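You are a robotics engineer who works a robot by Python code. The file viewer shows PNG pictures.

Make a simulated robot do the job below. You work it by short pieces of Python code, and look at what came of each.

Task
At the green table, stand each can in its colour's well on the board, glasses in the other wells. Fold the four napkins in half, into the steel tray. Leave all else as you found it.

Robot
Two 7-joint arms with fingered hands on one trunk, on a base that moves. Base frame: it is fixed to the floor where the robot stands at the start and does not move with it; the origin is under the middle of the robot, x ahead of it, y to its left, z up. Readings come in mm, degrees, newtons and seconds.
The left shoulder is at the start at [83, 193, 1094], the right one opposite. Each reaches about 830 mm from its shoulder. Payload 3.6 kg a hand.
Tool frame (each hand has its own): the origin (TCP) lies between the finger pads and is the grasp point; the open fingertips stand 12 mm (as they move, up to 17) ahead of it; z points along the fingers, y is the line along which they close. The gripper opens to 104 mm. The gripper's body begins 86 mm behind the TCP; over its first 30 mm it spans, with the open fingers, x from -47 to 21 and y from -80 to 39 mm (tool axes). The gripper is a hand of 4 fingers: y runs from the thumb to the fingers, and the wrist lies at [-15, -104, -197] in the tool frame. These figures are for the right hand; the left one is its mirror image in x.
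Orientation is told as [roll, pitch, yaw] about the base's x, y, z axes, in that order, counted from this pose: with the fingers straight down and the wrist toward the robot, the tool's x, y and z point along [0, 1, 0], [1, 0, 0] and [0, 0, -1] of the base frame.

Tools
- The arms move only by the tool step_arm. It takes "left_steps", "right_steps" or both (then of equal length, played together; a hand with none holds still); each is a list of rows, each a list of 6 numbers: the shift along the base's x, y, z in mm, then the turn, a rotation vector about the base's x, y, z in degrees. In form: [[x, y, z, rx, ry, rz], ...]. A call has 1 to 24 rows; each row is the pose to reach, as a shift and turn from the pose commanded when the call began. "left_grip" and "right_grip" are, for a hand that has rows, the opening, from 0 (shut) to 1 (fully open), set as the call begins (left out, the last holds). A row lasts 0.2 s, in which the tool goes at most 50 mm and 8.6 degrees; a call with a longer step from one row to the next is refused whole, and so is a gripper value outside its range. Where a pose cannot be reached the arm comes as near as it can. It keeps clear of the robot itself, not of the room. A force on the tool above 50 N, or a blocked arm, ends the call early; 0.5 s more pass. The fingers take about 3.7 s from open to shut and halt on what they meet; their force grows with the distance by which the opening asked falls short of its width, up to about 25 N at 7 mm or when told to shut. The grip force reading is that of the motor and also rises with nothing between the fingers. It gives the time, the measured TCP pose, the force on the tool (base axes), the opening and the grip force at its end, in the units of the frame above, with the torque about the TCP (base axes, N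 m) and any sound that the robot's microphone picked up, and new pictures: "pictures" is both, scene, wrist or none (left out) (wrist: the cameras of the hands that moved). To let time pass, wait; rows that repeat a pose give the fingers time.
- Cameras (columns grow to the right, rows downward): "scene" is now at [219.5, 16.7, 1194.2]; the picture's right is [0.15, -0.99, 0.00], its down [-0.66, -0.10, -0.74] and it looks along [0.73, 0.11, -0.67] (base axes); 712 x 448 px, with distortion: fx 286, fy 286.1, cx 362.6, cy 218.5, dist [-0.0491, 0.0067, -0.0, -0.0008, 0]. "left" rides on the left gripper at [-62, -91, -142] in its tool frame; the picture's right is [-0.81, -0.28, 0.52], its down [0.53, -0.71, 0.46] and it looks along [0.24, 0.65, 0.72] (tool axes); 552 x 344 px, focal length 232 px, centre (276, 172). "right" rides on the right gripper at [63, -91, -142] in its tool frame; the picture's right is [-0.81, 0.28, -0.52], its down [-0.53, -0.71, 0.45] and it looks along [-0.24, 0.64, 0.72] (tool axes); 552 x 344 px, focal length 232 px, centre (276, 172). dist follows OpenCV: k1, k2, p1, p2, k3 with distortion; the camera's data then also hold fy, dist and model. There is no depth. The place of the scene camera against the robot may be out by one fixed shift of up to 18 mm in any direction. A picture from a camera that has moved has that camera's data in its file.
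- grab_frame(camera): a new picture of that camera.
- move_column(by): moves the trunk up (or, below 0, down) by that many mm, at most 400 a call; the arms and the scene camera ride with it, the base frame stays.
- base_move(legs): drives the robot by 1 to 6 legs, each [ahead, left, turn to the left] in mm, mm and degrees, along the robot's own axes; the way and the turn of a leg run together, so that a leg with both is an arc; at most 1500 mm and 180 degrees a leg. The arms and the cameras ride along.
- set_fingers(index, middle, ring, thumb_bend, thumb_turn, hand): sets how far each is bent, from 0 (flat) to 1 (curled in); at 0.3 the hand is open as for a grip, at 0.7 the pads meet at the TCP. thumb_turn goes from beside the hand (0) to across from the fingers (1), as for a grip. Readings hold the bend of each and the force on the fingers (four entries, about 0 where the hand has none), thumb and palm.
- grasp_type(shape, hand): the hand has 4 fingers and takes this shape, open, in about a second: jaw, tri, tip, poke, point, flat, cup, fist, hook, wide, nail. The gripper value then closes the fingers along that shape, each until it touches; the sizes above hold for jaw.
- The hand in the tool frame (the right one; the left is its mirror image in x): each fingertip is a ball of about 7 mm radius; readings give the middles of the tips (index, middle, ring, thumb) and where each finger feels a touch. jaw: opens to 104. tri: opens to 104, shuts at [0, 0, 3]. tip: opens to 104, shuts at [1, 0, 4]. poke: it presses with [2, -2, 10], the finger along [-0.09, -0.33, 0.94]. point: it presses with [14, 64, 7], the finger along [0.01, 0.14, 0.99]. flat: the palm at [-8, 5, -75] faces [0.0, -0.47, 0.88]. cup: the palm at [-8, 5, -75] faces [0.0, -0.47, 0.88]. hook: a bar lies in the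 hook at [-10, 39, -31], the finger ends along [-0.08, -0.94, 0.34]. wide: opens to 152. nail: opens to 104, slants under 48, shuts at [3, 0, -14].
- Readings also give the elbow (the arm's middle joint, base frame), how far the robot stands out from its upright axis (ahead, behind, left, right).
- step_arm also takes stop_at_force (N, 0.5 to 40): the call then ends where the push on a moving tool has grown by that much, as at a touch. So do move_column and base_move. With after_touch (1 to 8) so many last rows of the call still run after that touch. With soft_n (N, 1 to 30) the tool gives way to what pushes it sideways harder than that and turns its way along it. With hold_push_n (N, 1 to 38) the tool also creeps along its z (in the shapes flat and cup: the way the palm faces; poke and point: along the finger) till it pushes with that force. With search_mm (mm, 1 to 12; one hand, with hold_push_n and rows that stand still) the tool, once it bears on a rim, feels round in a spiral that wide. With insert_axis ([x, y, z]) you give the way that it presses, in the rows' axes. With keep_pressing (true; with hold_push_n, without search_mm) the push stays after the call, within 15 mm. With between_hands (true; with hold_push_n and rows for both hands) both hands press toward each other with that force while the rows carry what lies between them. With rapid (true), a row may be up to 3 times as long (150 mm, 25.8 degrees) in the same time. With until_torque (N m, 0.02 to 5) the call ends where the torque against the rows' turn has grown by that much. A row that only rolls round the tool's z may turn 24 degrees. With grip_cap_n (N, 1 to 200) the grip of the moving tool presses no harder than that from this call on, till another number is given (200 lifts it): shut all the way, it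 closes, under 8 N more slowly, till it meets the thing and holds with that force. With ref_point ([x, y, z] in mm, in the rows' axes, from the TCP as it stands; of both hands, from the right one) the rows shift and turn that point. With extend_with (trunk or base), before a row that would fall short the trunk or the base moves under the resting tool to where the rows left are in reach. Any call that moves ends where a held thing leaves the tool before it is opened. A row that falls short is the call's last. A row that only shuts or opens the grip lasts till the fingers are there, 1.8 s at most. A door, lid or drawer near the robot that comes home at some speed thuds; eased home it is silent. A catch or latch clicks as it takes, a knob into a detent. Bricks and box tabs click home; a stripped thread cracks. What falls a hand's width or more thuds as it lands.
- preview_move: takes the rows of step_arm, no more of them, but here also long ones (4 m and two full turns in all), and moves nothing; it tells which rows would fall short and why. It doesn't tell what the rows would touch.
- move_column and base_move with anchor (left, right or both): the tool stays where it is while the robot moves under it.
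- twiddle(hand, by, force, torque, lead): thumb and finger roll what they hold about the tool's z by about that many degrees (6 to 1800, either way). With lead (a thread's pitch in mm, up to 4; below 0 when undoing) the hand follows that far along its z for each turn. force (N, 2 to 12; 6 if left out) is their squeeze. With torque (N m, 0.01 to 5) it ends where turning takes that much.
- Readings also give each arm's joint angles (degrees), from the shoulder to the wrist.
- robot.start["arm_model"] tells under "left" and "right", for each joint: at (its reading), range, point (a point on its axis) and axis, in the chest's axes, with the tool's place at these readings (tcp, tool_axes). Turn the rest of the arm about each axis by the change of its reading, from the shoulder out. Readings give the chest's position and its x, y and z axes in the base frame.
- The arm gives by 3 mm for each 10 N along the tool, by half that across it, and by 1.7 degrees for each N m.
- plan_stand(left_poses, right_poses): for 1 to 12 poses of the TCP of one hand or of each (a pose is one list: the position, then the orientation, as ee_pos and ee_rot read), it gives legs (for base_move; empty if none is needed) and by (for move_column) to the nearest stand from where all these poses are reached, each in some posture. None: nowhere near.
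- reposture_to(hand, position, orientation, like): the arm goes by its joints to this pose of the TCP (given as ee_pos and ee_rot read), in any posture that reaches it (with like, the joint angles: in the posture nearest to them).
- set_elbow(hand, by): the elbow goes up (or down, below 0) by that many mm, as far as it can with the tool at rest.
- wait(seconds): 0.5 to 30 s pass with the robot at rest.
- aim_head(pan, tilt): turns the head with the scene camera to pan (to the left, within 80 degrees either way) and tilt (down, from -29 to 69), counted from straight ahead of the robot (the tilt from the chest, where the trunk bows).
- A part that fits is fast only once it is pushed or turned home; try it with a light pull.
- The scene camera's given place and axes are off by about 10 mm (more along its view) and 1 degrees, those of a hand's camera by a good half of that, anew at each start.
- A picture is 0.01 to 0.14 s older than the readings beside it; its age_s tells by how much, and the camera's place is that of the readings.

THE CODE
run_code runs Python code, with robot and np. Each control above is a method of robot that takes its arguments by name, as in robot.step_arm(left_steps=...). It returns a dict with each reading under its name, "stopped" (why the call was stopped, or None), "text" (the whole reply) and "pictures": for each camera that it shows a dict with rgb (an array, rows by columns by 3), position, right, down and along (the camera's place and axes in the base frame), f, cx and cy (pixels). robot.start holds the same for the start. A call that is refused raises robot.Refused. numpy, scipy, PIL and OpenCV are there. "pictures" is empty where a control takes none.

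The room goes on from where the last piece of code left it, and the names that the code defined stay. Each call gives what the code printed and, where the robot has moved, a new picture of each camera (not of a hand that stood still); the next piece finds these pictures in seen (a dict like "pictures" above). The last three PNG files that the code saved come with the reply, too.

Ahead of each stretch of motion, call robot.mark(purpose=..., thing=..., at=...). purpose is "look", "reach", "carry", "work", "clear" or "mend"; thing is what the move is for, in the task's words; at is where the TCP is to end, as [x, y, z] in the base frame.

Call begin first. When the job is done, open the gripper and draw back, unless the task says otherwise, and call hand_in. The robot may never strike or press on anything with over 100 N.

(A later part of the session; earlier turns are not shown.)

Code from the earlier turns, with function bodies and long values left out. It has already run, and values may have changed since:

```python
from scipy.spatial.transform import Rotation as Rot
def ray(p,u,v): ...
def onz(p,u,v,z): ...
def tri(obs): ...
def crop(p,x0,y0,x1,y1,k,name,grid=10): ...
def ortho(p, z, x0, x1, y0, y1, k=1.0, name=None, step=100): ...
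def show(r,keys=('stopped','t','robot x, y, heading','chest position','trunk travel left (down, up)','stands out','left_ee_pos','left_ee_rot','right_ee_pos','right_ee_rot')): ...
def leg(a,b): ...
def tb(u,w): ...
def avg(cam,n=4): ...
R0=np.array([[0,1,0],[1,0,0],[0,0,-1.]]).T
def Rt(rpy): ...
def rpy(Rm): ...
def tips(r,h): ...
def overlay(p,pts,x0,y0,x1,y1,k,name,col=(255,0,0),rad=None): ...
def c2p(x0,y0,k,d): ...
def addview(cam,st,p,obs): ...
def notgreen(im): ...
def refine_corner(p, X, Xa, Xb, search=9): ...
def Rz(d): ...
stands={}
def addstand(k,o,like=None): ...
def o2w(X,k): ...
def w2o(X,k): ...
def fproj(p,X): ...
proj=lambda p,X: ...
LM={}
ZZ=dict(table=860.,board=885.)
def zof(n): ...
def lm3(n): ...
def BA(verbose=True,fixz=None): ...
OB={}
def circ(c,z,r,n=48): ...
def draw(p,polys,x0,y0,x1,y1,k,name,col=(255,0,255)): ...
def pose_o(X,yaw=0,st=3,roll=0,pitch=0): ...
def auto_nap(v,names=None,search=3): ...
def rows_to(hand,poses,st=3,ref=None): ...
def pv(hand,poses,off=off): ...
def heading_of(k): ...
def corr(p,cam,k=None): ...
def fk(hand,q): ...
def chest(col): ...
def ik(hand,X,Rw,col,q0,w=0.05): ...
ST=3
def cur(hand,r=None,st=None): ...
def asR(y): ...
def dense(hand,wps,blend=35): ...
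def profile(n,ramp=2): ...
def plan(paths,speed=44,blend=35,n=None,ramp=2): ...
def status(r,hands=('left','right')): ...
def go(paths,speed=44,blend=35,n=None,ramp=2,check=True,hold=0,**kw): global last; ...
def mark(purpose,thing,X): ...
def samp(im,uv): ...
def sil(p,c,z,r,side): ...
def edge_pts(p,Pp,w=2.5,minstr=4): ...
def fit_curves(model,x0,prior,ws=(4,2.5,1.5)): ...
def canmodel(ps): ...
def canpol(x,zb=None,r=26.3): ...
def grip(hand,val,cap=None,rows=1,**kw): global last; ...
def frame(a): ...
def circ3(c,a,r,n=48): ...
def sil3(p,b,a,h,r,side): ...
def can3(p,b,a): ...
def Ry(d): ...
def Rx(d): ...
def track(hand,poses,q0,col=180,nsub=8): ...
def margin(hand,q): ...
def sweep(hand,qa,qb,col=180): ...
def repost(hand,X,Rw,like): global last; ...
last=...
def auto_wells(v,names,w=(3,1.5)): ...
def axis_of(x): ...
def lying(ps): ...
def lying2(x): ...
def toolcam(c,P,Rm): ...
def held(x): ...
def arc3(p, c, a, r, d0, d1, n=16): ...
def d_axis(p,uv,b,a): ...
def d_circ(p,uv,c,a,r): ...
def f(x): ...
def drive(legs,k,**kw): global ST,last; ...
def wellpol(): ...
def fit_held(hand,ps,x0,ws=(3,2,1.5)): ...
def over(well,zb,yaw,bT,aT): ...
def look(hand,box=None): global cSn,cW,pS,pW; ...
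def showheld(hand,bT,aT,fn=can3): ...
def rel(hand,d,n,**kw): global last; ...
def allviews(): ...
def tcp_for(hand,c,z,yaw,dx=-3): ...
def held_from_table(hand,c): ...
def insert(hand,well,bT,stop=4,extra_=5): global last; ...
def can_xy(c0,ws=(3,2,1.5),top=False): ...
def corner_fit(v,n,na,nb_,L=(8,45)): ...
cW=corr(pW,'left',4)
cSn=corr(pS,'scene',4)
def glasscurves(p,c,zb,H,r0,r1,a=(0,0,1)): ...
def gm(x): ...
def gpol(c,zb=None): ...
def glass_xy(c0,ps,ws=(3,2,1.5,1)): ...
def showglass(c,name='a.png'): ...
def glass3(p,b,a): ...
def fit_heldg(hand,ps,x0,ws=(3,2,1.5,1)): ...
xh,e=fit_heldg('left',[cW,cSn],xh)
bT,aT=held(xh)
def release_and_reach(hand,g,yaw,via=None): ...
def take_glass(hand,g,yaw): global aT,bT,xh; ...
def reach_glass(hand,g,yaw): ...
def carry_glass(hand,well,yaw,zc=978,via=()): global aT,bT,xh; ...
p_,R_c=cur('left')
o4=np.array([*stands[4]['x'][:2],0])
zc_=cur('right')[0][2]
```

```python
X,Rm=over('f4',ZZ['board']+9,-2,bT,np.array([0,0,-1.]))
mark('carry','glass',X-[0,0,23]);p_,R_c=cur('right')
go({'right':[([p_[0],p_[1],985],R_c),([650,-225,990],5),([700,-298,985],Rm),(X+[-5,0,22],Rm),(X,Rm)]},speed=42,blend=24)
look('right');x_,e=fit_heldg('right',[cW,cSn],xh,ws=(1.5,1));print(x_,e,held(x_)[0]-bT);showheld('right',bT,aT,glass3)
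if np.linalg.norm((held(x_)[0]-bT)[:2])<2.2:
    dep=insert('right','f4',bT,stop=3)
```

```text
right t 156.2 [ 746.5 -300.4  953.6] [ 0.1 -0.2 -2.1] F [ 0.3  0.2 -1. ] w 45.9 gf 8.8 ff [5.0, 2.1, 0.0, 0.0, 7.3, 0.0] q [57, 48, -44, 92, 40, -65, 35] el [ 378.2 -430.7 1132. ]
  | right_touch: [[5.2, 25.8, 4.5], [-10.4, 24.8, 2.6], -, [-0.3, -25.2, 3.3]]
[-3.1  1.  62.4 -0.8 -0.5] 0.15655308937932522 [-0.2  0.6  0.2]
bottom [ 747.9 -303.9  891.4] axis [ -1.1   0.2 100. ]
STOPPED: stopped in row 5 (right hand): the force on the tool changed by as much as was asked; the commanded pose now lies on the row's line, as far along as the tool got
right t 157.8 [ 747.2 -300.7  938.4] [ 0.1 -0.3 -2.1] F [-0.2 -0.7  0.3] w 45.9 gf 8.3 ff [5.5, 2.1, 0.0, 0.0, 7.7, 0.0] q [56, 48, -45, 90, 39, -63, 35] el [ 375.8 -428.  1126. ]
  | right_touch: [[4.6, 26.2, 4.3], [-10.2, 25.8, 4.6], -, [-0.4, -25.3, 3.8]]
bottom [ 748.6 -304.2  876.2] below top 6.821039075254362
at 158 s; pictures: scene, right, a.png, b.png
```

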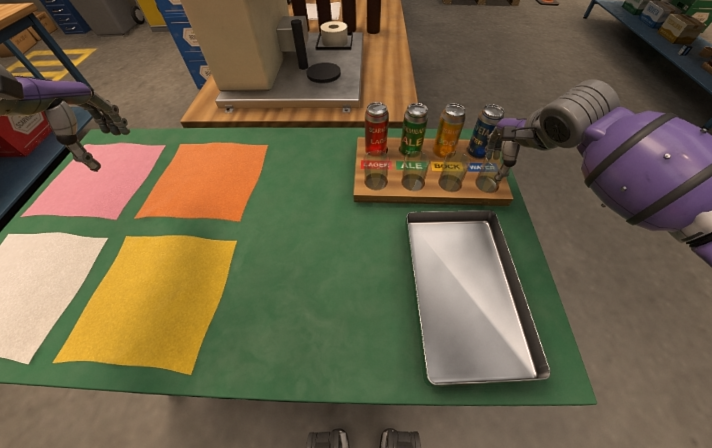

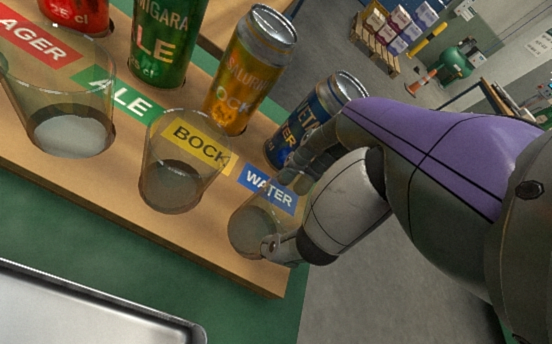

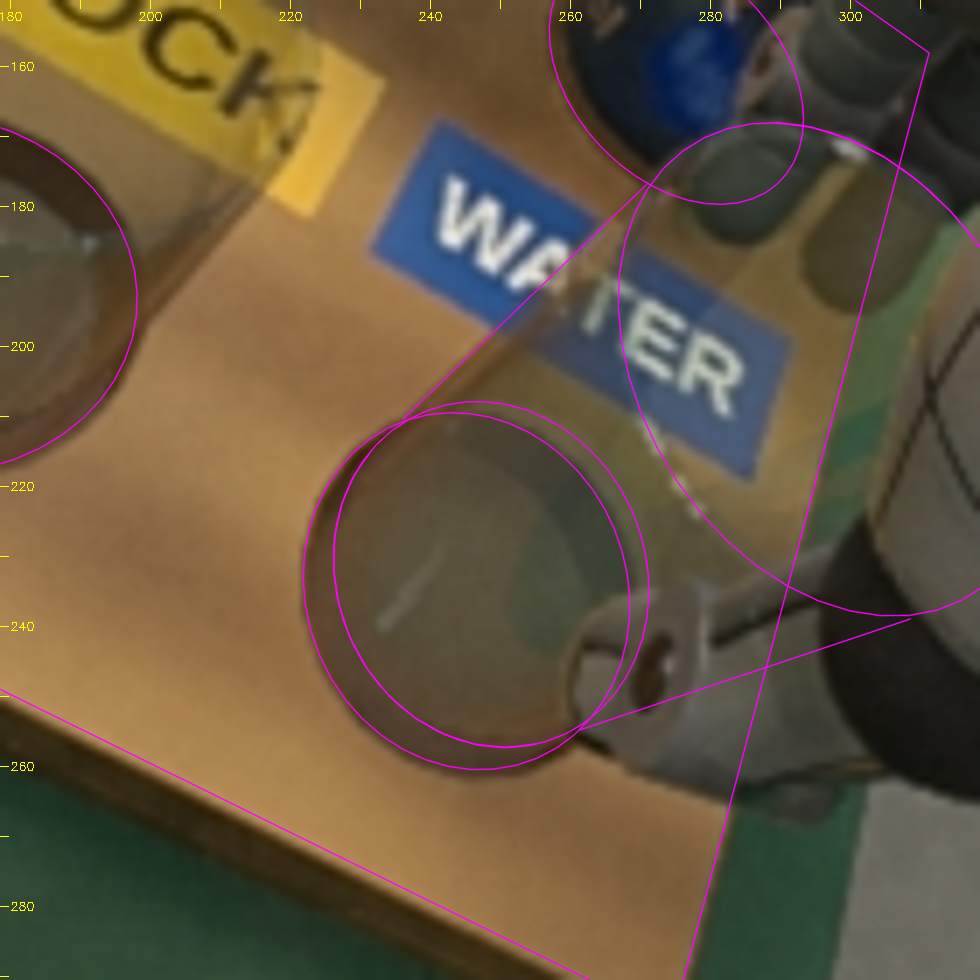

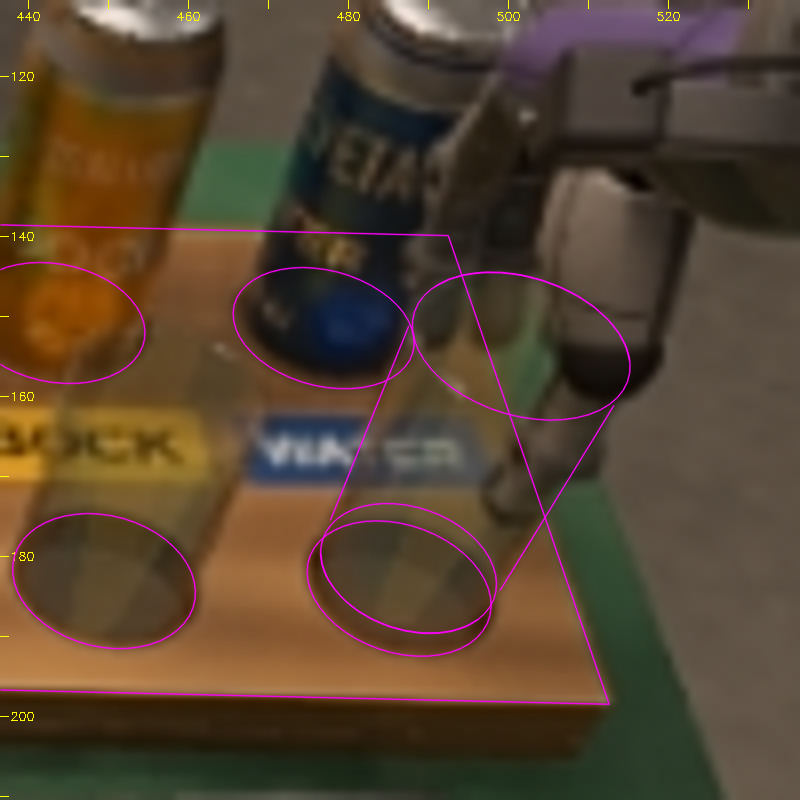

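```python
look('right');showheld('right',bT,aT,glass3);print(last['right_torque'])
Rb=Rz(stands[ST]['x'][2])
rows=[[*map(float,np.array(d)@Rb),0,0,0] for d in ([-.6,-.9,-1],[-.6,-.9,-4],[-.6,-.9,-7],[-.6,-.9,-10],[-.6,-.9,-12])]
last=robot.step_arm(right_steps=rows,stop_at_force=4);status(last,['right']);print(cur('right')[0][2]-bT[2]-ZZ['board'])
```

```text
bottom [ 748.6 -304.2  876.2] axis [ -1.3   0.2 100. ]
[0.04, 0.01, 0.0]
STOPPED: stopped in row 4 (right hand): the force on the tool changed by as much as was asked; the commanded pose now lies on the row's line, as far along as the tool got
right t 159.1 [ 746.8 -302.1  937.4] [ 0.1 -0.4 -2.1] F [-0.1 -1.1  0.7] w 45.9 gf 8.9 ff [5.5, 2.1, 0.1, 0.1, 7.6, 0.1] q [55, 48, -44, 90, 39, -63, 35] el [ 375.5 -429.  1126. ]
  | right_touch: [[4.9, 25.2, 4.5], [-10.2, 25.6, 4.3], -, [-1.1, -24.9, 3.0]]
-7.82236933328511
at 159 s; pictures: scene, a.png, b.png
```

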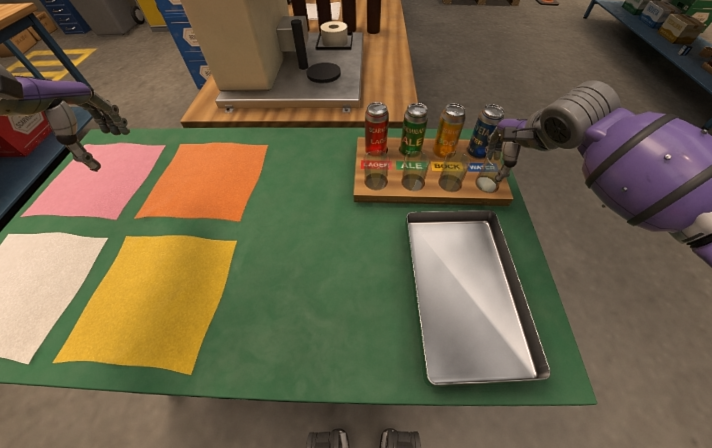

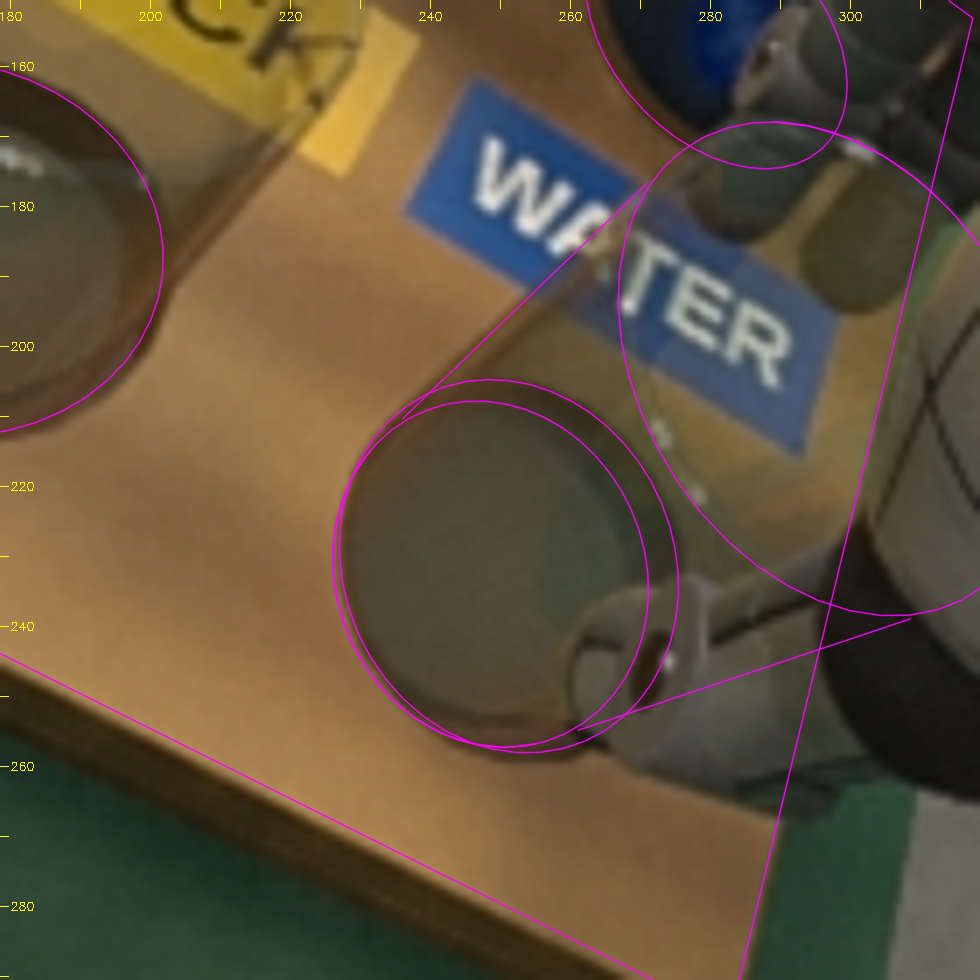

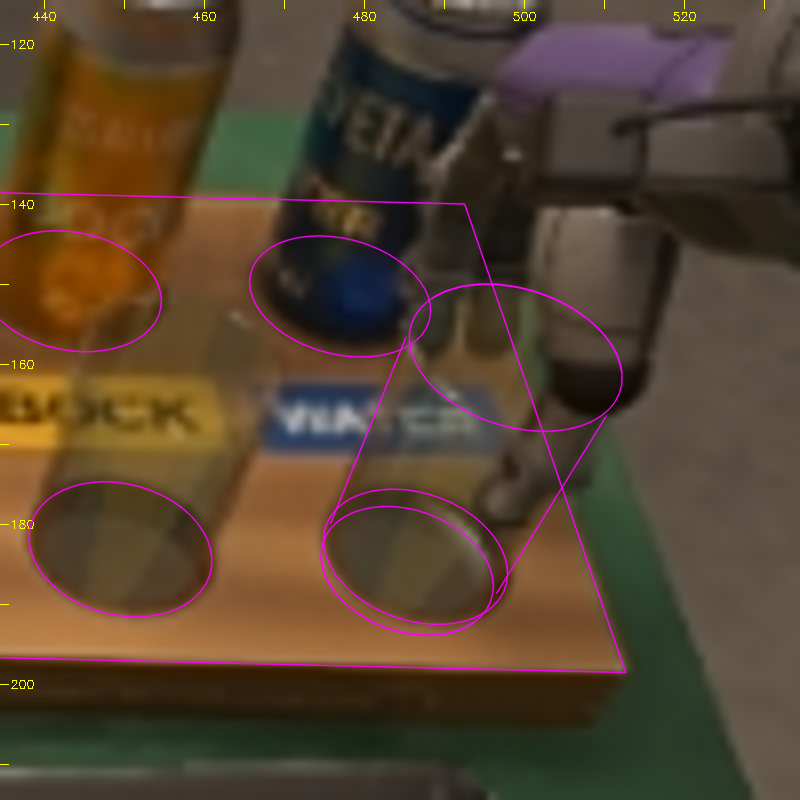

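```python
look('right');x_,e=fit_heldg('right',[cW,cSn],xh,ws=(2,1.5,1));print(x_,e)
crop(pW,200,150,320,275,9,'a.png');crop(pS,425,135,525,205,10,'b.png');print(last['right_torque'],last['right_ft_force'])
```

```text
[-2.5  0.2 55.3  0.1  1.9] 0.2506406620685629
[0.03, 0.03, 0.02] [1.1, 0.2, 0.7]
at 159 s; pictures: a.png, b.png
```

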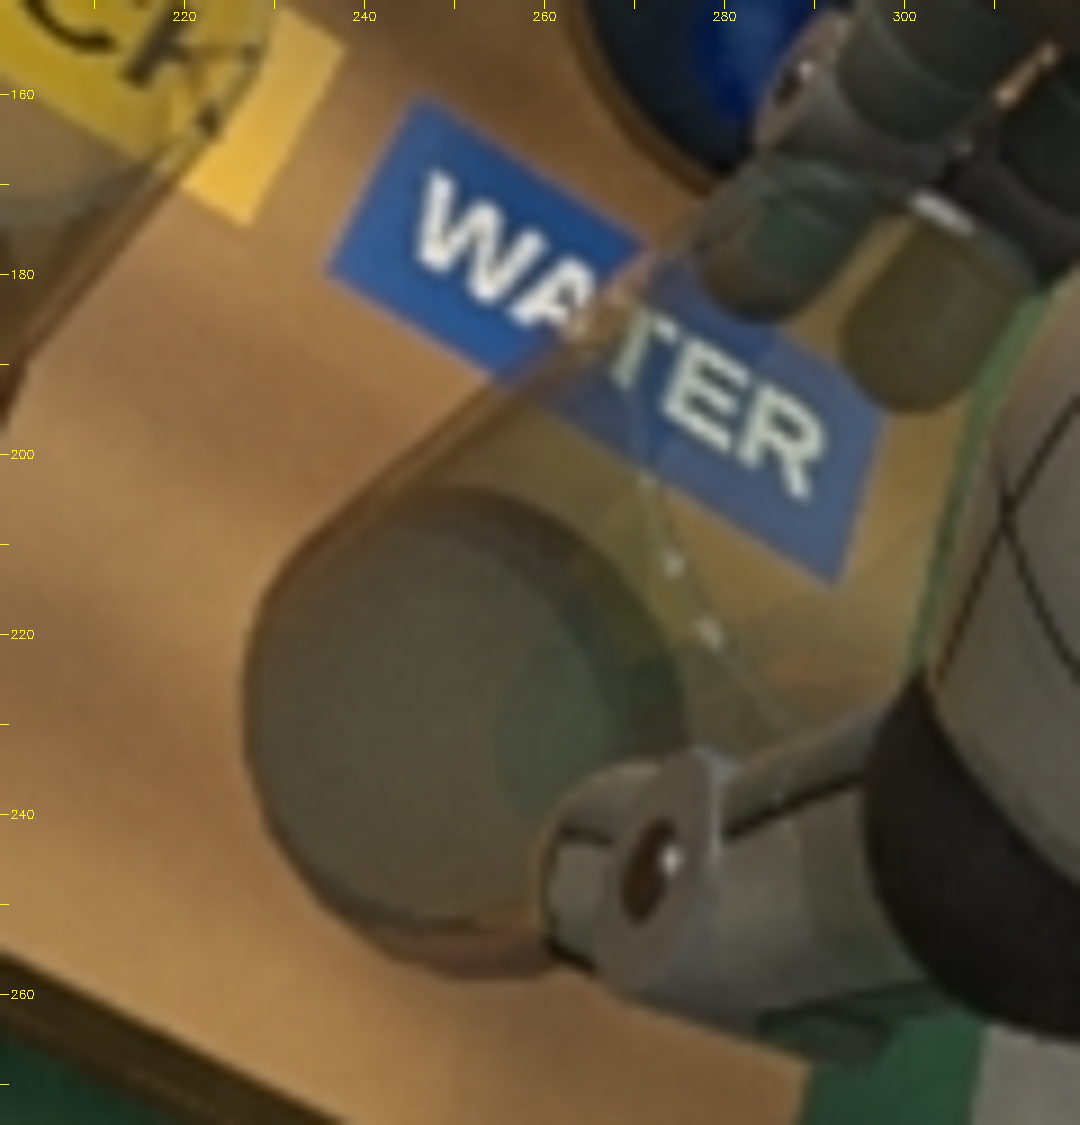

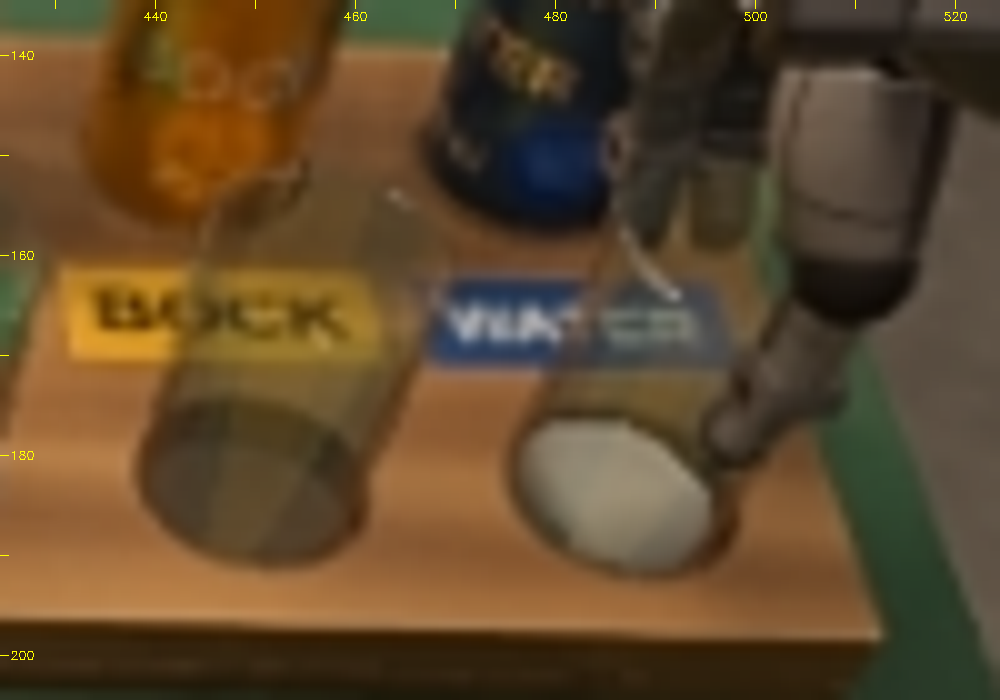

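```python
mark('mend','glass',cur('right')[0]+[0,-2.5,-7])
rows=[[*map(float,np.array(d)@Rb),0,0,0] for d in ([0,-.5,3.5],[-.3,-2.5,3.5],[-.3,-2.5,0],[-.3,-2.5,-3.5],[-.3,-2.5,-7],[-.3,-2.5,-10])]
last=robot.step_arm(right_steps=rows,stop_at_force=4);status(last,['right']);print(cur('right')[0][2]-bT[2]-ZZ['board'])
look('right');crop(pW,200,150,320,275,9,'a.png');crop(pS,425,135,525,205,10,'b.png')
```

```text
STOPPED: stopped in row 6 (right hand): the force on the tool changed by as much as was asked; the commanded pose now lies on the row's line, as far along as the tool got
right t 161.0 [ 746.4 -303.2  930.8] [ 0.1 -0.3 -2.1] F [-0.1  0.8  0.3] w 45.9 gf 9.0 ff [5.4, 2.7, 0.0, 0.0, 8.0, 0.1] q [55, 48, -44, 90, 39, -62, 35] el [ 373.9 -427.5 1124. ]
  | right_touch: [[5.1, 26.3, 3.7], [-9.2, 26.2, 2.8], -, [0.0, -25.1, 3.4]]
-14.422369333285133
at 161 s; pictures: scene, right, a.png, b.png
```

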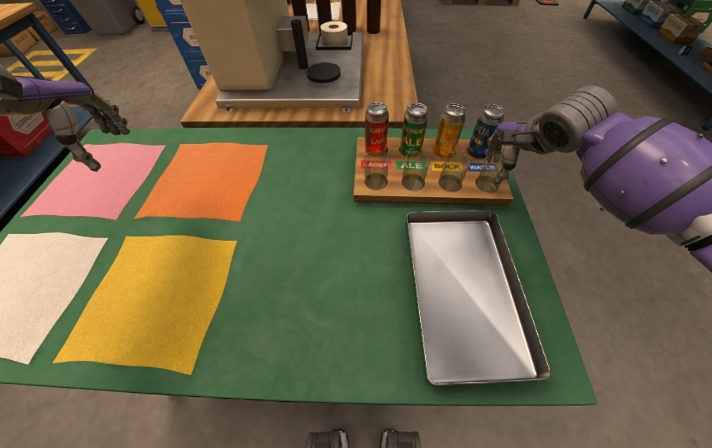

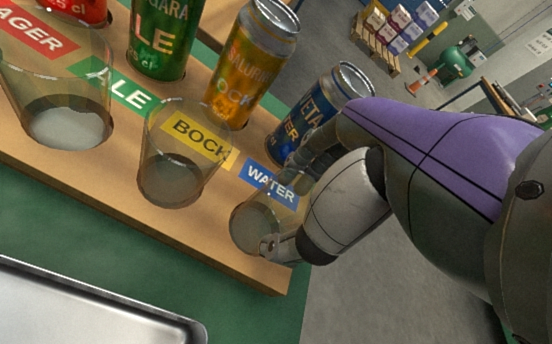

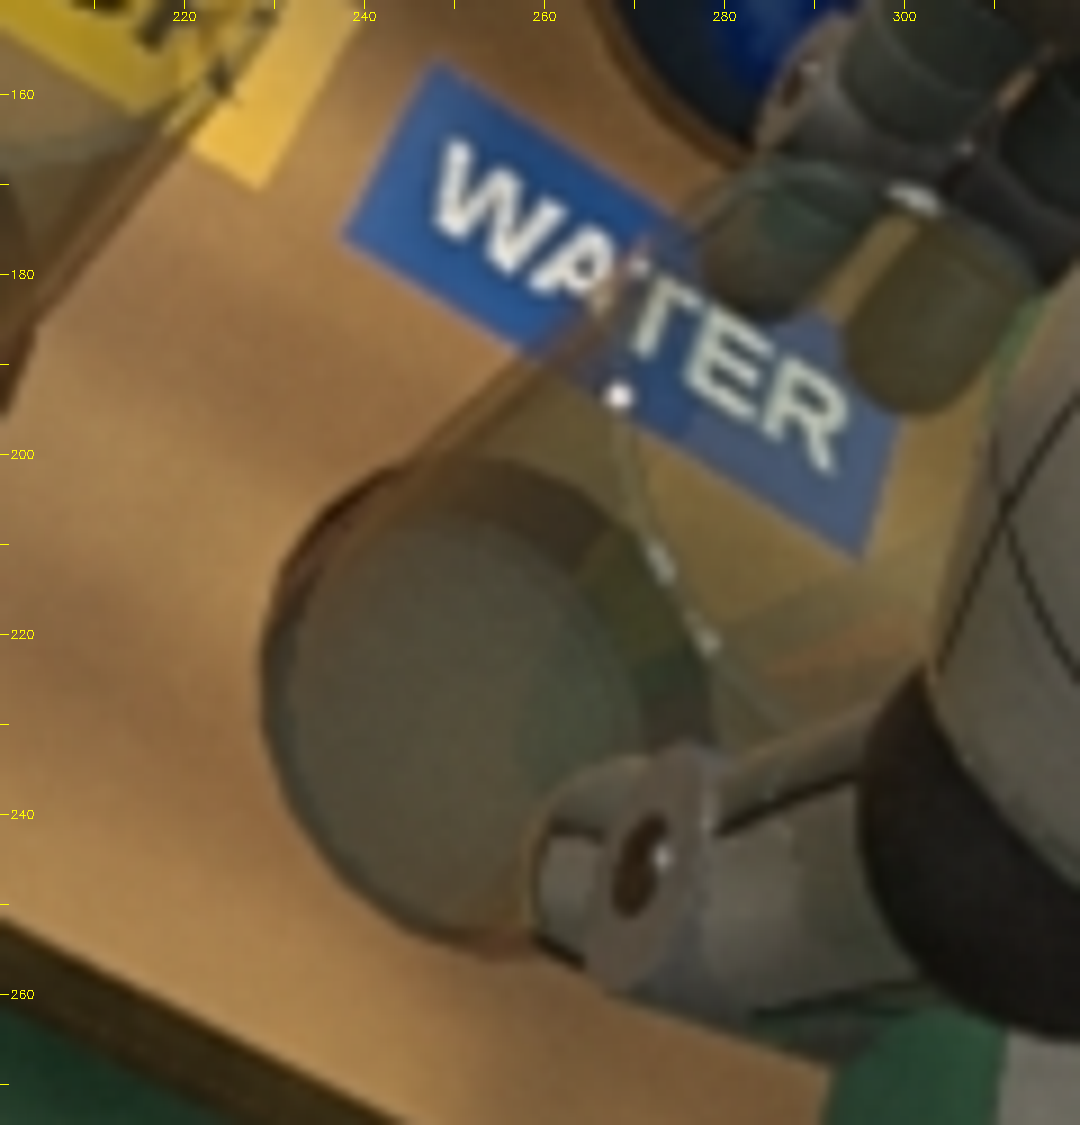

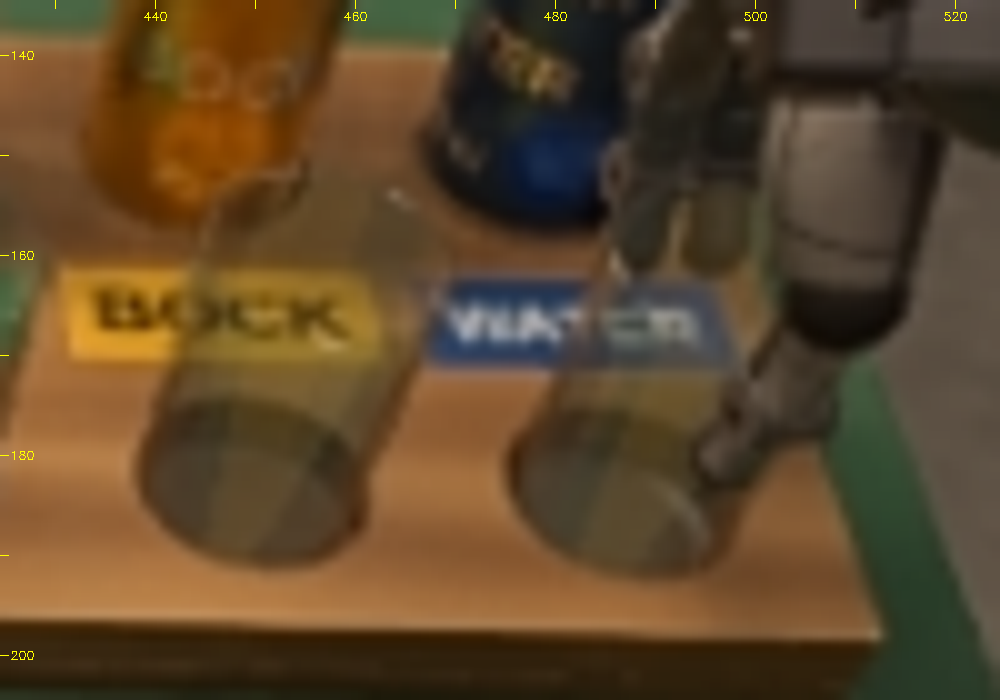

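```python
mark('clear','glass',[660,-230,1050]);grip('right',0.69);p_,R_c=cur('right')
go({'right':[([p_[0],p_[1],1005],R_c),([660,-230,1050],0)]},blend=26)
for c in 'YWOP':
    C=np.array([LM['n%s_%s'%(c,k)] for k in ('FL','FR','BR','BL')]);print(c,C.tolist() and np.round(C).tolist(),C.mean(0))
def pitchR(yaw,p): return Rz(yaw)@Ry(-p)@R0
def evalstand(base,hd,poses,col=180,q0=None):
    out=[]
    for h in ('left','right'):
        q=np.array([65,30,-60,95,35,-65,35.])
        for X,Rw in poses[h]:
            q,e,el=ik(h,Rz(-hd)@(np.array(X,float)-[*base,0]),Rz(-hd)@Rw,col,q,w=.1)
            print('  ',h,np.round(X).tolist(),np.round(q).astype(int).tolist(),'err %.0f'%e,'el',Rz(hd)@el+[*base,0])
pl={'left':[([603,-300,985],pitchR(-90,15)),([603,-165,880],pitchR(-90,30))],'right':[([423,-300,985],pitchR(-90,15)),([423,-165,880],pitchR(-90,30))]}
for base,hd in (((130,170),-50),((150,120),-45),((140,200),-65),((150,100),-30)):
    print(base,hd);evalstand(base,hd,pl)
```

```text
right t 162.4 [ 746.4 -303.6  930.4] [ 0.1 -0.4 -2.1] F [-0.1  0.1 -0.1] w 70.6 gf 0.1 ff [0.1, 0.1, 0.0, 0.1, 0.0, 0.0] q [55, 48, -44, 90, 39, -62, 35] el [ 373.6 -428.4 1124. ]
[[6.3, 41.9, 3.6], [-11.5, 42.0, 3.6], [-27.6, 44.0, -0.1], [-0.1, -44.2, 2.9]]
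right t 164.3 [ 659.3 -230.5 1049.7] [-0.3 -0.  -0.2] F [ 0.4  0.1 -0.5] w 70.6 gf 0.2 ff [0.0, 0.0, 0.0, 0.0, 0.0, 0.0] q [59, 52, -41, 121, 43, -88, 49] el [ 371.6 -446.6 1151. ]
Y [[381.0, 503.0], [370.0, 254.0], [621.0, 240.0], [634.0, 490.0]] [501.7 371.7]
W [[389.0, 794.0], [378.0, 544.0], [630.0, 530.0], [642.0, 779.0]] [509.7 661.7]
O [[681.0, 495.0], [670.0, 246.0], [921.0, 232.0], [933.0, 480.0]] [801.1 363.1]
P [[690.0, 784.0], [678.0, 535.0], [930.0, 522.0], [942.0, 770.0]] [809.9 652.7]
(130, 170) -50
   left [603, -300, 985] [71, 21, -50, 62, 64, -46, -17] err 1 el [ 533.5  128.9 1136.7]
   left [603, -165, 880] [37, 35, -33, 81, 86, -26, -50] err 0 el [ 502.9  284.9 1048. ]
   right [423, -300, 985] [64, 12, -61, 91, -5, -109, 86] err 0 el [ 127.1 -190.5 1092.7]
   right [423, -165, 880] [49, -1, -80, 80, -30, -114, 102] err 0 el [ 144.2  -91.3 1029.3]
(150, 120) -45
   left [603, -300, 985] [69, 24, -55, 75, 62, -46, -10] err 0 el [ 559.   134.7 1127.4]
   left [603, -165, 880] [35, 39, -38, 88, 87, -23, -48] err 1 el [ 514.1  288.3 1054.2]
   right [423, -300, 985] [44, 6, -43, 105, -30, -114, 69] err 0 el [ 147.7 -170.2 1023.3]
   right [423, -165, 880] [32, -3, -67, 88, -52, -114, 92] err 0 el [138.8 -82.3 991.2]
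(140, 200) -65
   left [603, -300, 985] [66, 40, -50, 74, 62, -42, -3] err 0 el [ 581.4  139.1 1142.2]
   left [603, -165, 880] [36, 58, -50, 89, 62, -1, -3] err 0 el [ 592.7  285.4 1120.2]
   right [423, -300, 985] [70, -2, -67, 75, -3, -97, 82] err 0 el [ 120.8 -130.2 1115.4]
   right [423, -165, 880] [54, -10, -89, 72, -25, -105, 103] err 0 el [ 132.7  -49.1 1050.4]
(150, 100) -30
   left [603, -300, 985] [72, 5, -54, 61, 65, -49, -23] err 1 el [ 510.   120.3 1129. ]
   left [603, -165, 880] [42, 22, -39, 78, 85, -37, -59] err 0 el [ 457.6  262.6 1031.3]
   right [423, -300, 985] [30, 5, -25, 117, -45, -114, 59] err 0 el [ 165.7 -149.5  989.8]
   right [423, -165, 880] [19, -2, -50, 95, -67, -113, 88] err 0 el [136.8 -74.5 975.2]
at 164 s; pictures: scene, right
```

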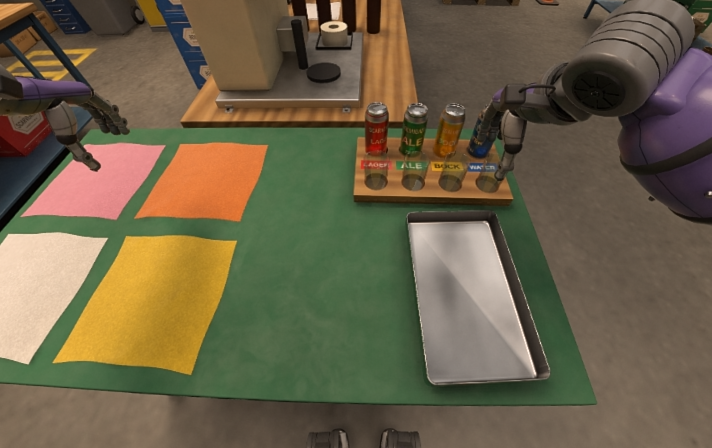

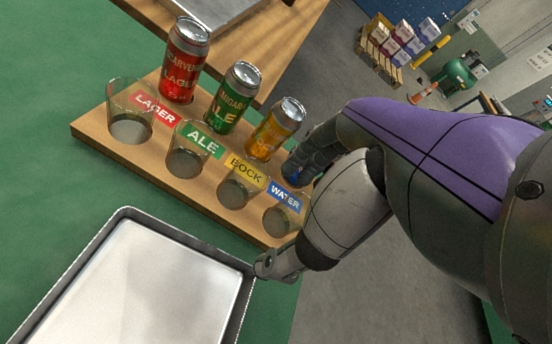

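```python
def virt(base,hd,X,Rw):
    # pose as it would be for a robot at (base,hd), expressed for the robot where it stands now
    o=last['robot x, y, heading'];b0=o2w([o[0],o[1],0],ST);h0=o[2]+stands[ST]['x'][2]
    return Rz(h0-hd)@(np.array(X,float)-[*base,0])+b0,Rz(h0-hd)@Rw
def pv2(seq):
    rows={}
    for h in ('left','right'):
        p0,Rr=cur(h);Rb=Rz(stands[ST]['x'][2]);rows[h+'_steps']=[]
        for base,hd,C,yaw,pt in seq:
            X,Rw=virt(base,hd,np.array(C,float)+Rz(yaw)@[0,HS if h=='left' else -HS,0],pitchR(yaw,pt))
            rows[h+'_steps'].append([*map(float,(X-p0)@Rb),*map(float,Rot.from_matrix(Rw@Rr.T).as_rotvec(degrees=True)@Rb)])
    print(robot.preview_move(**rows)['text'].split('fingertips')[0][:900])
HS=90
pv2([((70,372),0,[502,372,950],-3,0),((70,372),0,[502,372,866],-3,0),((70,372),0,[502,372,1030],-3,0),((140,200),-70,[513,-300,1030],-89,10),((140,200),-70,[513,-300,975],-89,15),((140,200),-70,[513,-165,880],-89,25),((140,200),-70,[513,-140,960],-89,20)])
pv2([((186,363),0,[801,363,950],-3,0),((186,363),0,[801,363,866],-3,0),((186,363),0,[801,363,1030],-3,0)])
look('right');S12=pS
def traypol(x,z,d=0):
    cx,cy,an,a,b=x[:5];a-=d;b-=d;Rr=Rz(an)
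    return [np.array([cx,cy,z])+np.array(Q)@Rr.T for Q in ([[t,b,0] for t in np.linspace(-a+25,a-25,20)],[[t,-b,0] for t in np.linspace(-a+25,a-25,20)],[[a,t,0] for t in np.linspace(-b+25,b-25,12)],[[-a,t,0] for t in np.linspace(-b+25,b-25,12)])]
V=allviews()
TR,e=fit_curves(lambda x:[(p,Pp) for p in (V['S10'],V['R3'],V['S3']) for Pp in traypol(x,x[5])],[510,-198,1,154,92,893],np.full(6,10.));print(TR,e)
draw(V['S10'],traypol(TR,TR[5])+traypol(TR,858,5),390,195,570,395,5,'a.png')
ortho(V['S10'],856,330,1000,180,850,1.5,'b.png',step=50);
```

```text
every row is in reach
left 
every row is in reach
left 
[ 508.6 -203.6    1.1  154.7   90.4  898.1] 0.2656749957234251
at 164 s; pictures: scene, a.png, b.png
```

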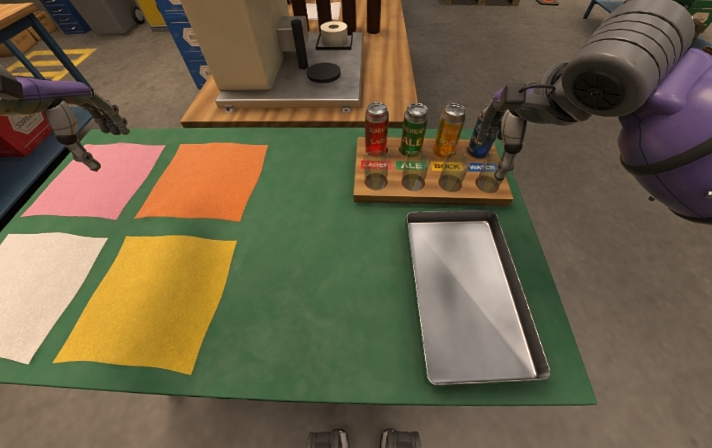

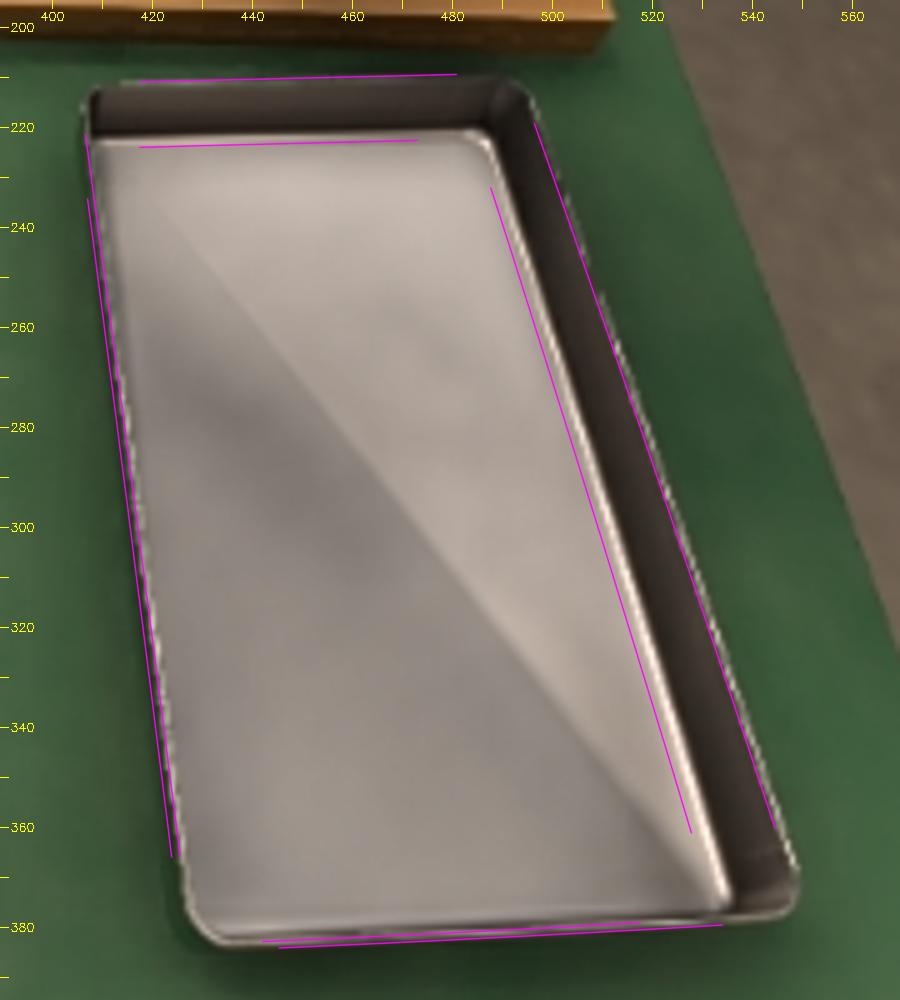

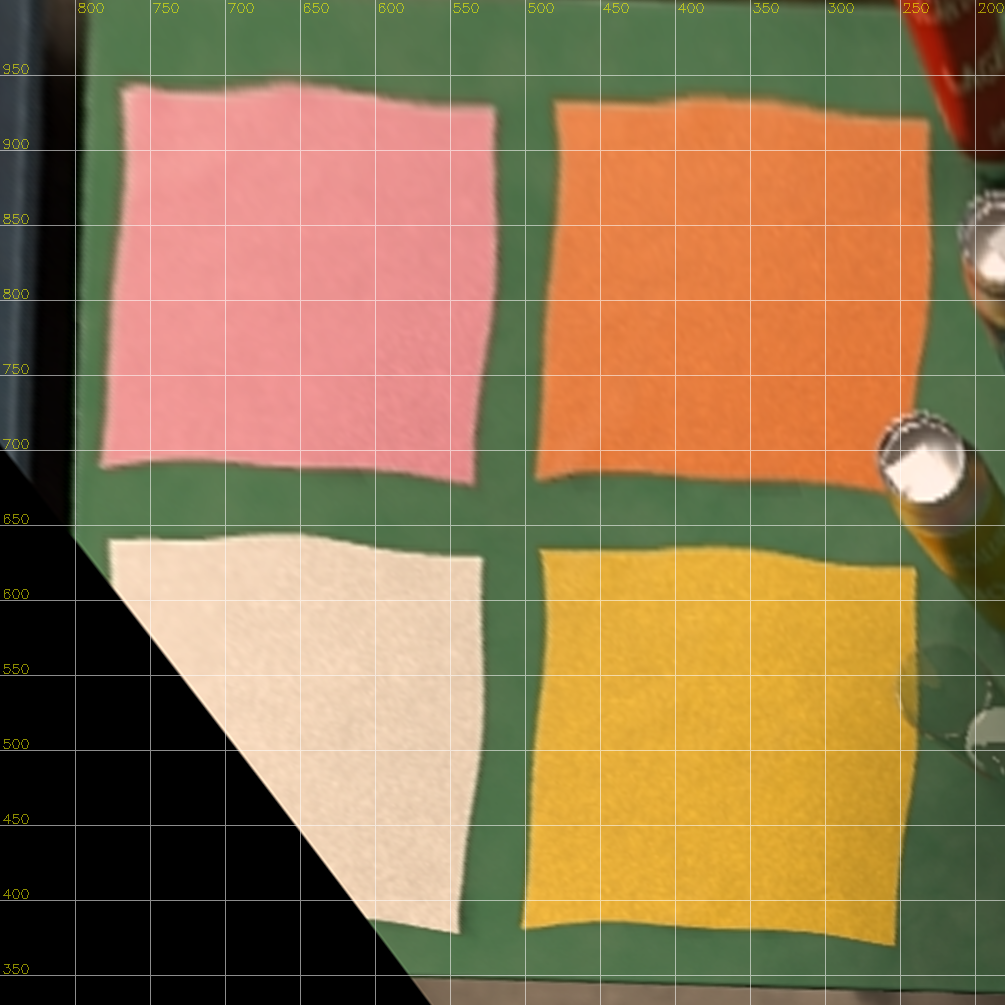

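```python
def napC(c):
    C=np.array([LM['n%s_%s'%(c,k)] for k in ('FL','FR','BR','BL')]);d=(C[0]-C[1]+C[3]-C[2]);return C.mean(0)+[2,0],np.degrees(np.arctan2(d[1],d[0]))-90
def pair(C,yaw,pt=0,hs=None):
    hs=HS if hs is None else hs
    return {h:(np.array(C,float)+Rz(yaw)@[0,hs*sg,0],pitchR(yaw,pt)) for h,sg in (('left',1),('right',-1))}
def pairs(*ps): return {h:[p[h] for p in ps] for h in ('left','right')}
def robotW():
    o=last['robot x, y, heading'];return [*o2w([o[0],o[1],0],ST)[:2],o[2]+stands[ST]['x'][2]]
Cn,yw=napC('Y');print(Cn,yw)
mark('reach','yellow napkin',[Cn[0],Cn[1]-90,868])
drive([leg(robotW(),[70,372,0])],5)
P13={c:avg(c) for c in ('scene',)}
v=addview('scene',5,P13['scene'],{});auto_nap(v,search=5);print(len(v['obs']));BA(False);print(stands[5]['x']-stands[5]['x0'])
q=corr(v['p'],'scene',5);print({n:np.round(proj(q,lm3(n))[0]-v['obs'][n],1).tolist() for n in v['obs']})
Cn,yw=napC('Y');print(Cn,yw)
go(pairs(pair([*Cn,960],yw),pair([*Cn,905],yw)),left_grip=0.55,right_grip=0.55,speed=40);
```

```text
[503.7 371.7] -2.754075875573548
robot in W [ 67.6 377.4] heading 0.3059575337409086
left t 168.3 [ 561.4  799.3 1060.3] [-0.1 -0.1  0.3] F [0.2 0.  0. ] w 71.6 gf 0.0 ff [0.0, 0.0, 0.1, 0.1, 0.0, 0.1] q [82, 80, -69, 98, 73, -55, 22] el [ 172.6  874.5 1261. ]
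right t 168.3 [ 545.5  169.  1049.2] [-0.2  0.1  0.3] F [ 0.2 -0.1 -0.5] w 70.6 gf 0.1 ff [0.0, 0.0, 0.1, 0.1, 0.0, 0.1] q [59, 52, -41, 121, 43, -88, 49] el [ 258.9  -49.3 1151. ]
16
[-2.3 -4.6  0. ]
{'nP_BL': [0.1, 0.2], 'nP_BR': [0.1, -0.2], 'nP_FR': [0.1, -0.0], 'nP_FL': [-0.2, 0.0], 'nO_BL': [0.0, -0.1], 'nO_BR': [-0.1, -0.1], 'nO_FR': [0.0, -0.1], 'nO_FL': [0.1, -0.0], 'nW_BL': [0.2, 0.0], 'nW_BR': [-0.0, 0.2], 'nW_FR': [0.1, 0.2], 'nY_BL': [-0.3, 0.2], 'nY_BR': [-0.0, 0.0], 'nY_FR': [-0.1, 0.1], 'nY_FL': [0.1, -0.3], 'nW_FL': [-0.0, -0.1]}
[503.7 371.7] -2.7402901902927255
left t 171.1 [507.  461.6 904.7] [ 0.2  0.1 -2.6] F [ 0.2 -0.2  0.1] w 56.8 gf 0.1 ff [0.1, 0.0, 0.0, 0.0, 0.1, 0.0] q [68, 40, -82, 116, 22, -76, 76] el [ 299.1  748.6 1132. ]
right t 171.1 [498.7 282.2 905.5] [-0.2  0.  -2.8] F [ 0.2  0.4 -0.2] w 57.4 gf 0.1 ff [0.0, 0.0, 0.0, 0.0, 0.0, 0.1] q [47, 36, -59, 118, 13, -87, 66] el [ 255.1   21.5 1065. ]
at 171 s; pictures: scene, right, left
```

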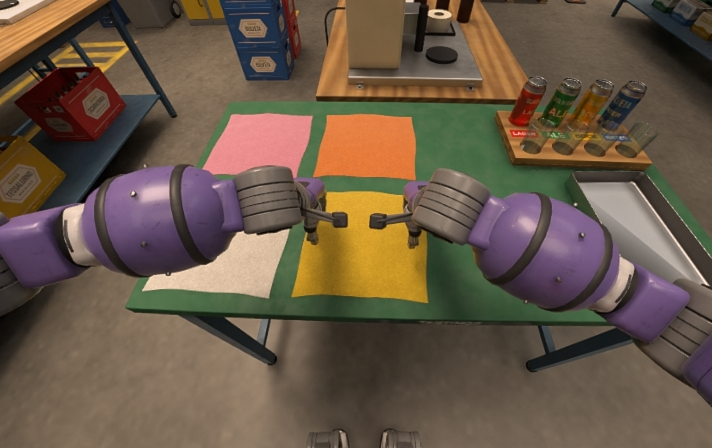

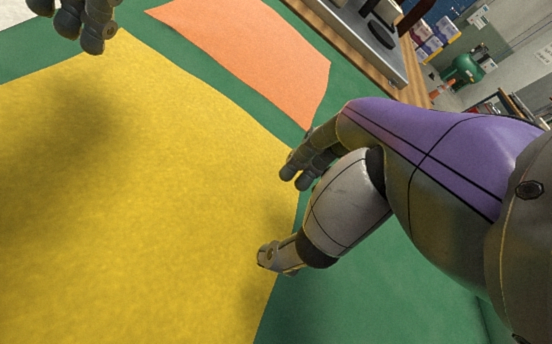

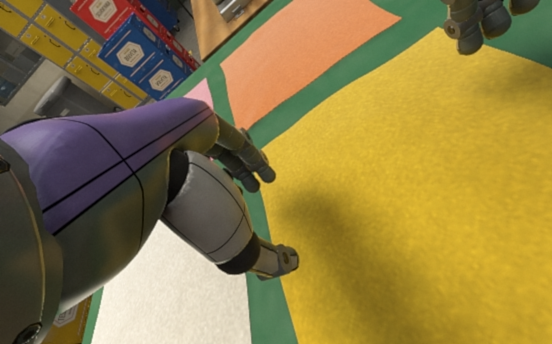

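```python
def both(rowsL,rowsR=None,**kw):
    global last
    last=robot.step_arm(left_steps=rowsL,right_steps=rowsR or rowsL,**kw);status(last);
    for h in ('left','right'): print(h,last[h+'_fingertips'])
    return last
go(pairs(pair([*Cn,872],yw,-1)),speed=16)
both([[0]*6]*6,hold_push_n=7)
print(last['text'][:400])
```

```text
left t 172.3 [508.2 462.6 872.7] [-0.1  0.9 -2.9] F [ 0.1 -0.   0.2] w 56.8 gf 0.1 ff [0.0, 0.1, 0.1, 0.0, 0.0, 0.0] q [65, 40, -83, 111, 20, -72, 76] el [ 293.9  744.9 1120. ]
right t 172.3 [499.  282.7 871.9] [ 0.3  1.1 -2.8] F [ 0.3  0.3 -0.3] w 57.4 gf 0.0 ff [0.0, 0.0, 0.0, 0.0, 0.0, 0.0] q [45, 35, -60, 113, 11, -82, 66] el [ 246.7   24.9 1056. ]
left t 173.8 [509.1 462.  862.5] [-0.1  0.2 -2.9] F [-0.2  1.4  8.1] w 56.4 gf 0.1 ff [0.1, 0.0, 0.0, 0.0, 0.0, 0.0] q [64, 39, -83, 110, 18, -71, 76] el [ 290.9  741.6 1114. ]
right t 173.8 [500.  282.4 863.3] [ 0.3  0.4 -2.8] F [ 0.3 -0.3  7. ] w 57.4 gf 0.0 ff [0.0, 0.0, 0.0, 0.1, 0.1, 0.1] q [44, 35, -60, 112, 10, -80, 66] el [ 243.1   26.9 1053. ]
left [[-6.3, 34.5, 4.5], [11.1, 34.6, 2.7], [26.4, 36.3, 0.3], [-0.2, -35.7, 3.0]]
right [[7.1, 34.6, 3.5], [-10.9, 35.9, 3.1], [-26.6, 37.0, 0.4], [-1.0, -36.5, 2.3]]
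t: 173.8
left_ee_pos: [924.2, -67.4, 862.5]
left_ee_rot: [-0.1, 0.2, 102.8]
left_ft_force: [-1.3, -0.6, 8.1]
left_mean force: [-0.45, 0.0, 2.59]
left_torque: [0.27, 0.09, 0.03]
left_gripper_width: 56.4
left_grip_force: 0.1
left_shape: jaw
left_bend: [0.48, 0.49, 0.48, 0.48, 1.0]
left_finger forces: [0.1, 0.0, 0.0, 0.0, 0.0, 0.0]
left_fingertips: [[-6.3, 34.5, 4.5], [11.1, 34.6, 2.7], [26.4, 36.3,
at 174 s; pictures: scene, right, left
```

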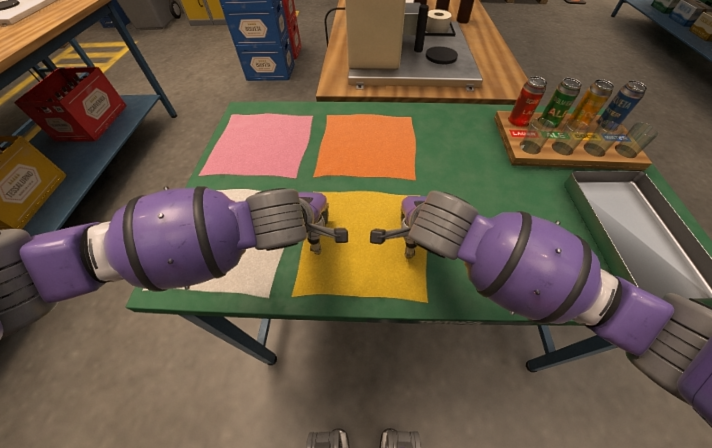

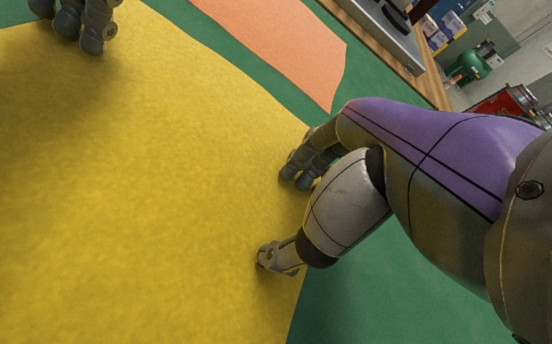

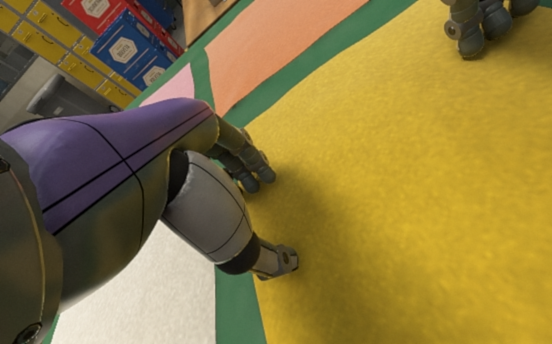

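```python
def cop(h):
    Rb=Rz(stands[ST]['x'][2]);F=Rb@np.array(last[h+'_ft_force']);T=Rb@np.array(last[h+'_torque']);_,Rm=cur(h)
    Ft,Tt=Rm.T@F,Rm.T@T;return 'Fz %.1f'%-Ft[2],'cop y %.0f x %.0f'%((Tt[0]*1000+11*Ft[1])/Ft[2],-(Tt[1]*1000-11*Ft[0])/Ft[2])
print(cop('left'),cop('right'))
def pitchrows(deg,yaw,n=2,hold=3):
    ax=Rz(-stands[ST]['x'][2])@Rz(yaw)@np.array([0,-1.,0]);return [[0,0,0,*map(float,ax*deg*min(1,(i+1)/n))] for i in range(n+hold)]
both(pitchrows(2,yw),hold_push_n=7);print(cop('left'),cop('right'))
```

```text
('Fz 8.1', 'cop y 35 x 2') ('Fz 7.0', 'cop y 41 x -9')
left t 175.3 [508.6 461.4 862.6] [-0.1 -1.  -2.9] F [ 1.1 -0.7  6.2] w 56.8 gf 0.2 ff [0.0, 0.0, 0.1, 0.0, 0.9, 0.0] q [63, 39, -83, 110, 16, -71, 77] el [ 288.3  743.3 1112. ]
right t 175.3 [499.7 282.6 863.4] [ 0.4 -1.  -3. ] F [ 0.3 -0.3  6.5] w 56.8 gf 0.1 ff [0.0, 0.0, 0.0, 0.1, 0.0, 0.0] q [43, 35, -60, 113, 8, -79, 67] el [ 239.7   25.8 1052. ]
  | left_touch: [-, -, -, [-3.0, -40.2, 12.5]]
left [[-5.7, 36.3, 4.1], [11.5, 36.1, 3.7], [26.4, 36.3, 0.3], [-0.2, -35.7, 3.0]]
right [[5.7, 35.6, 3.6], [-11.6, 36.3, 3.6], [-26.6, 37.0, 0.4], [-1.0, -36.5, 2.3]]
('Fz 6.2', 'cop y -32 x 1') ('Fz 6.5', 'cop y -31 x 1')
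at 175 s; pictures: scene
```

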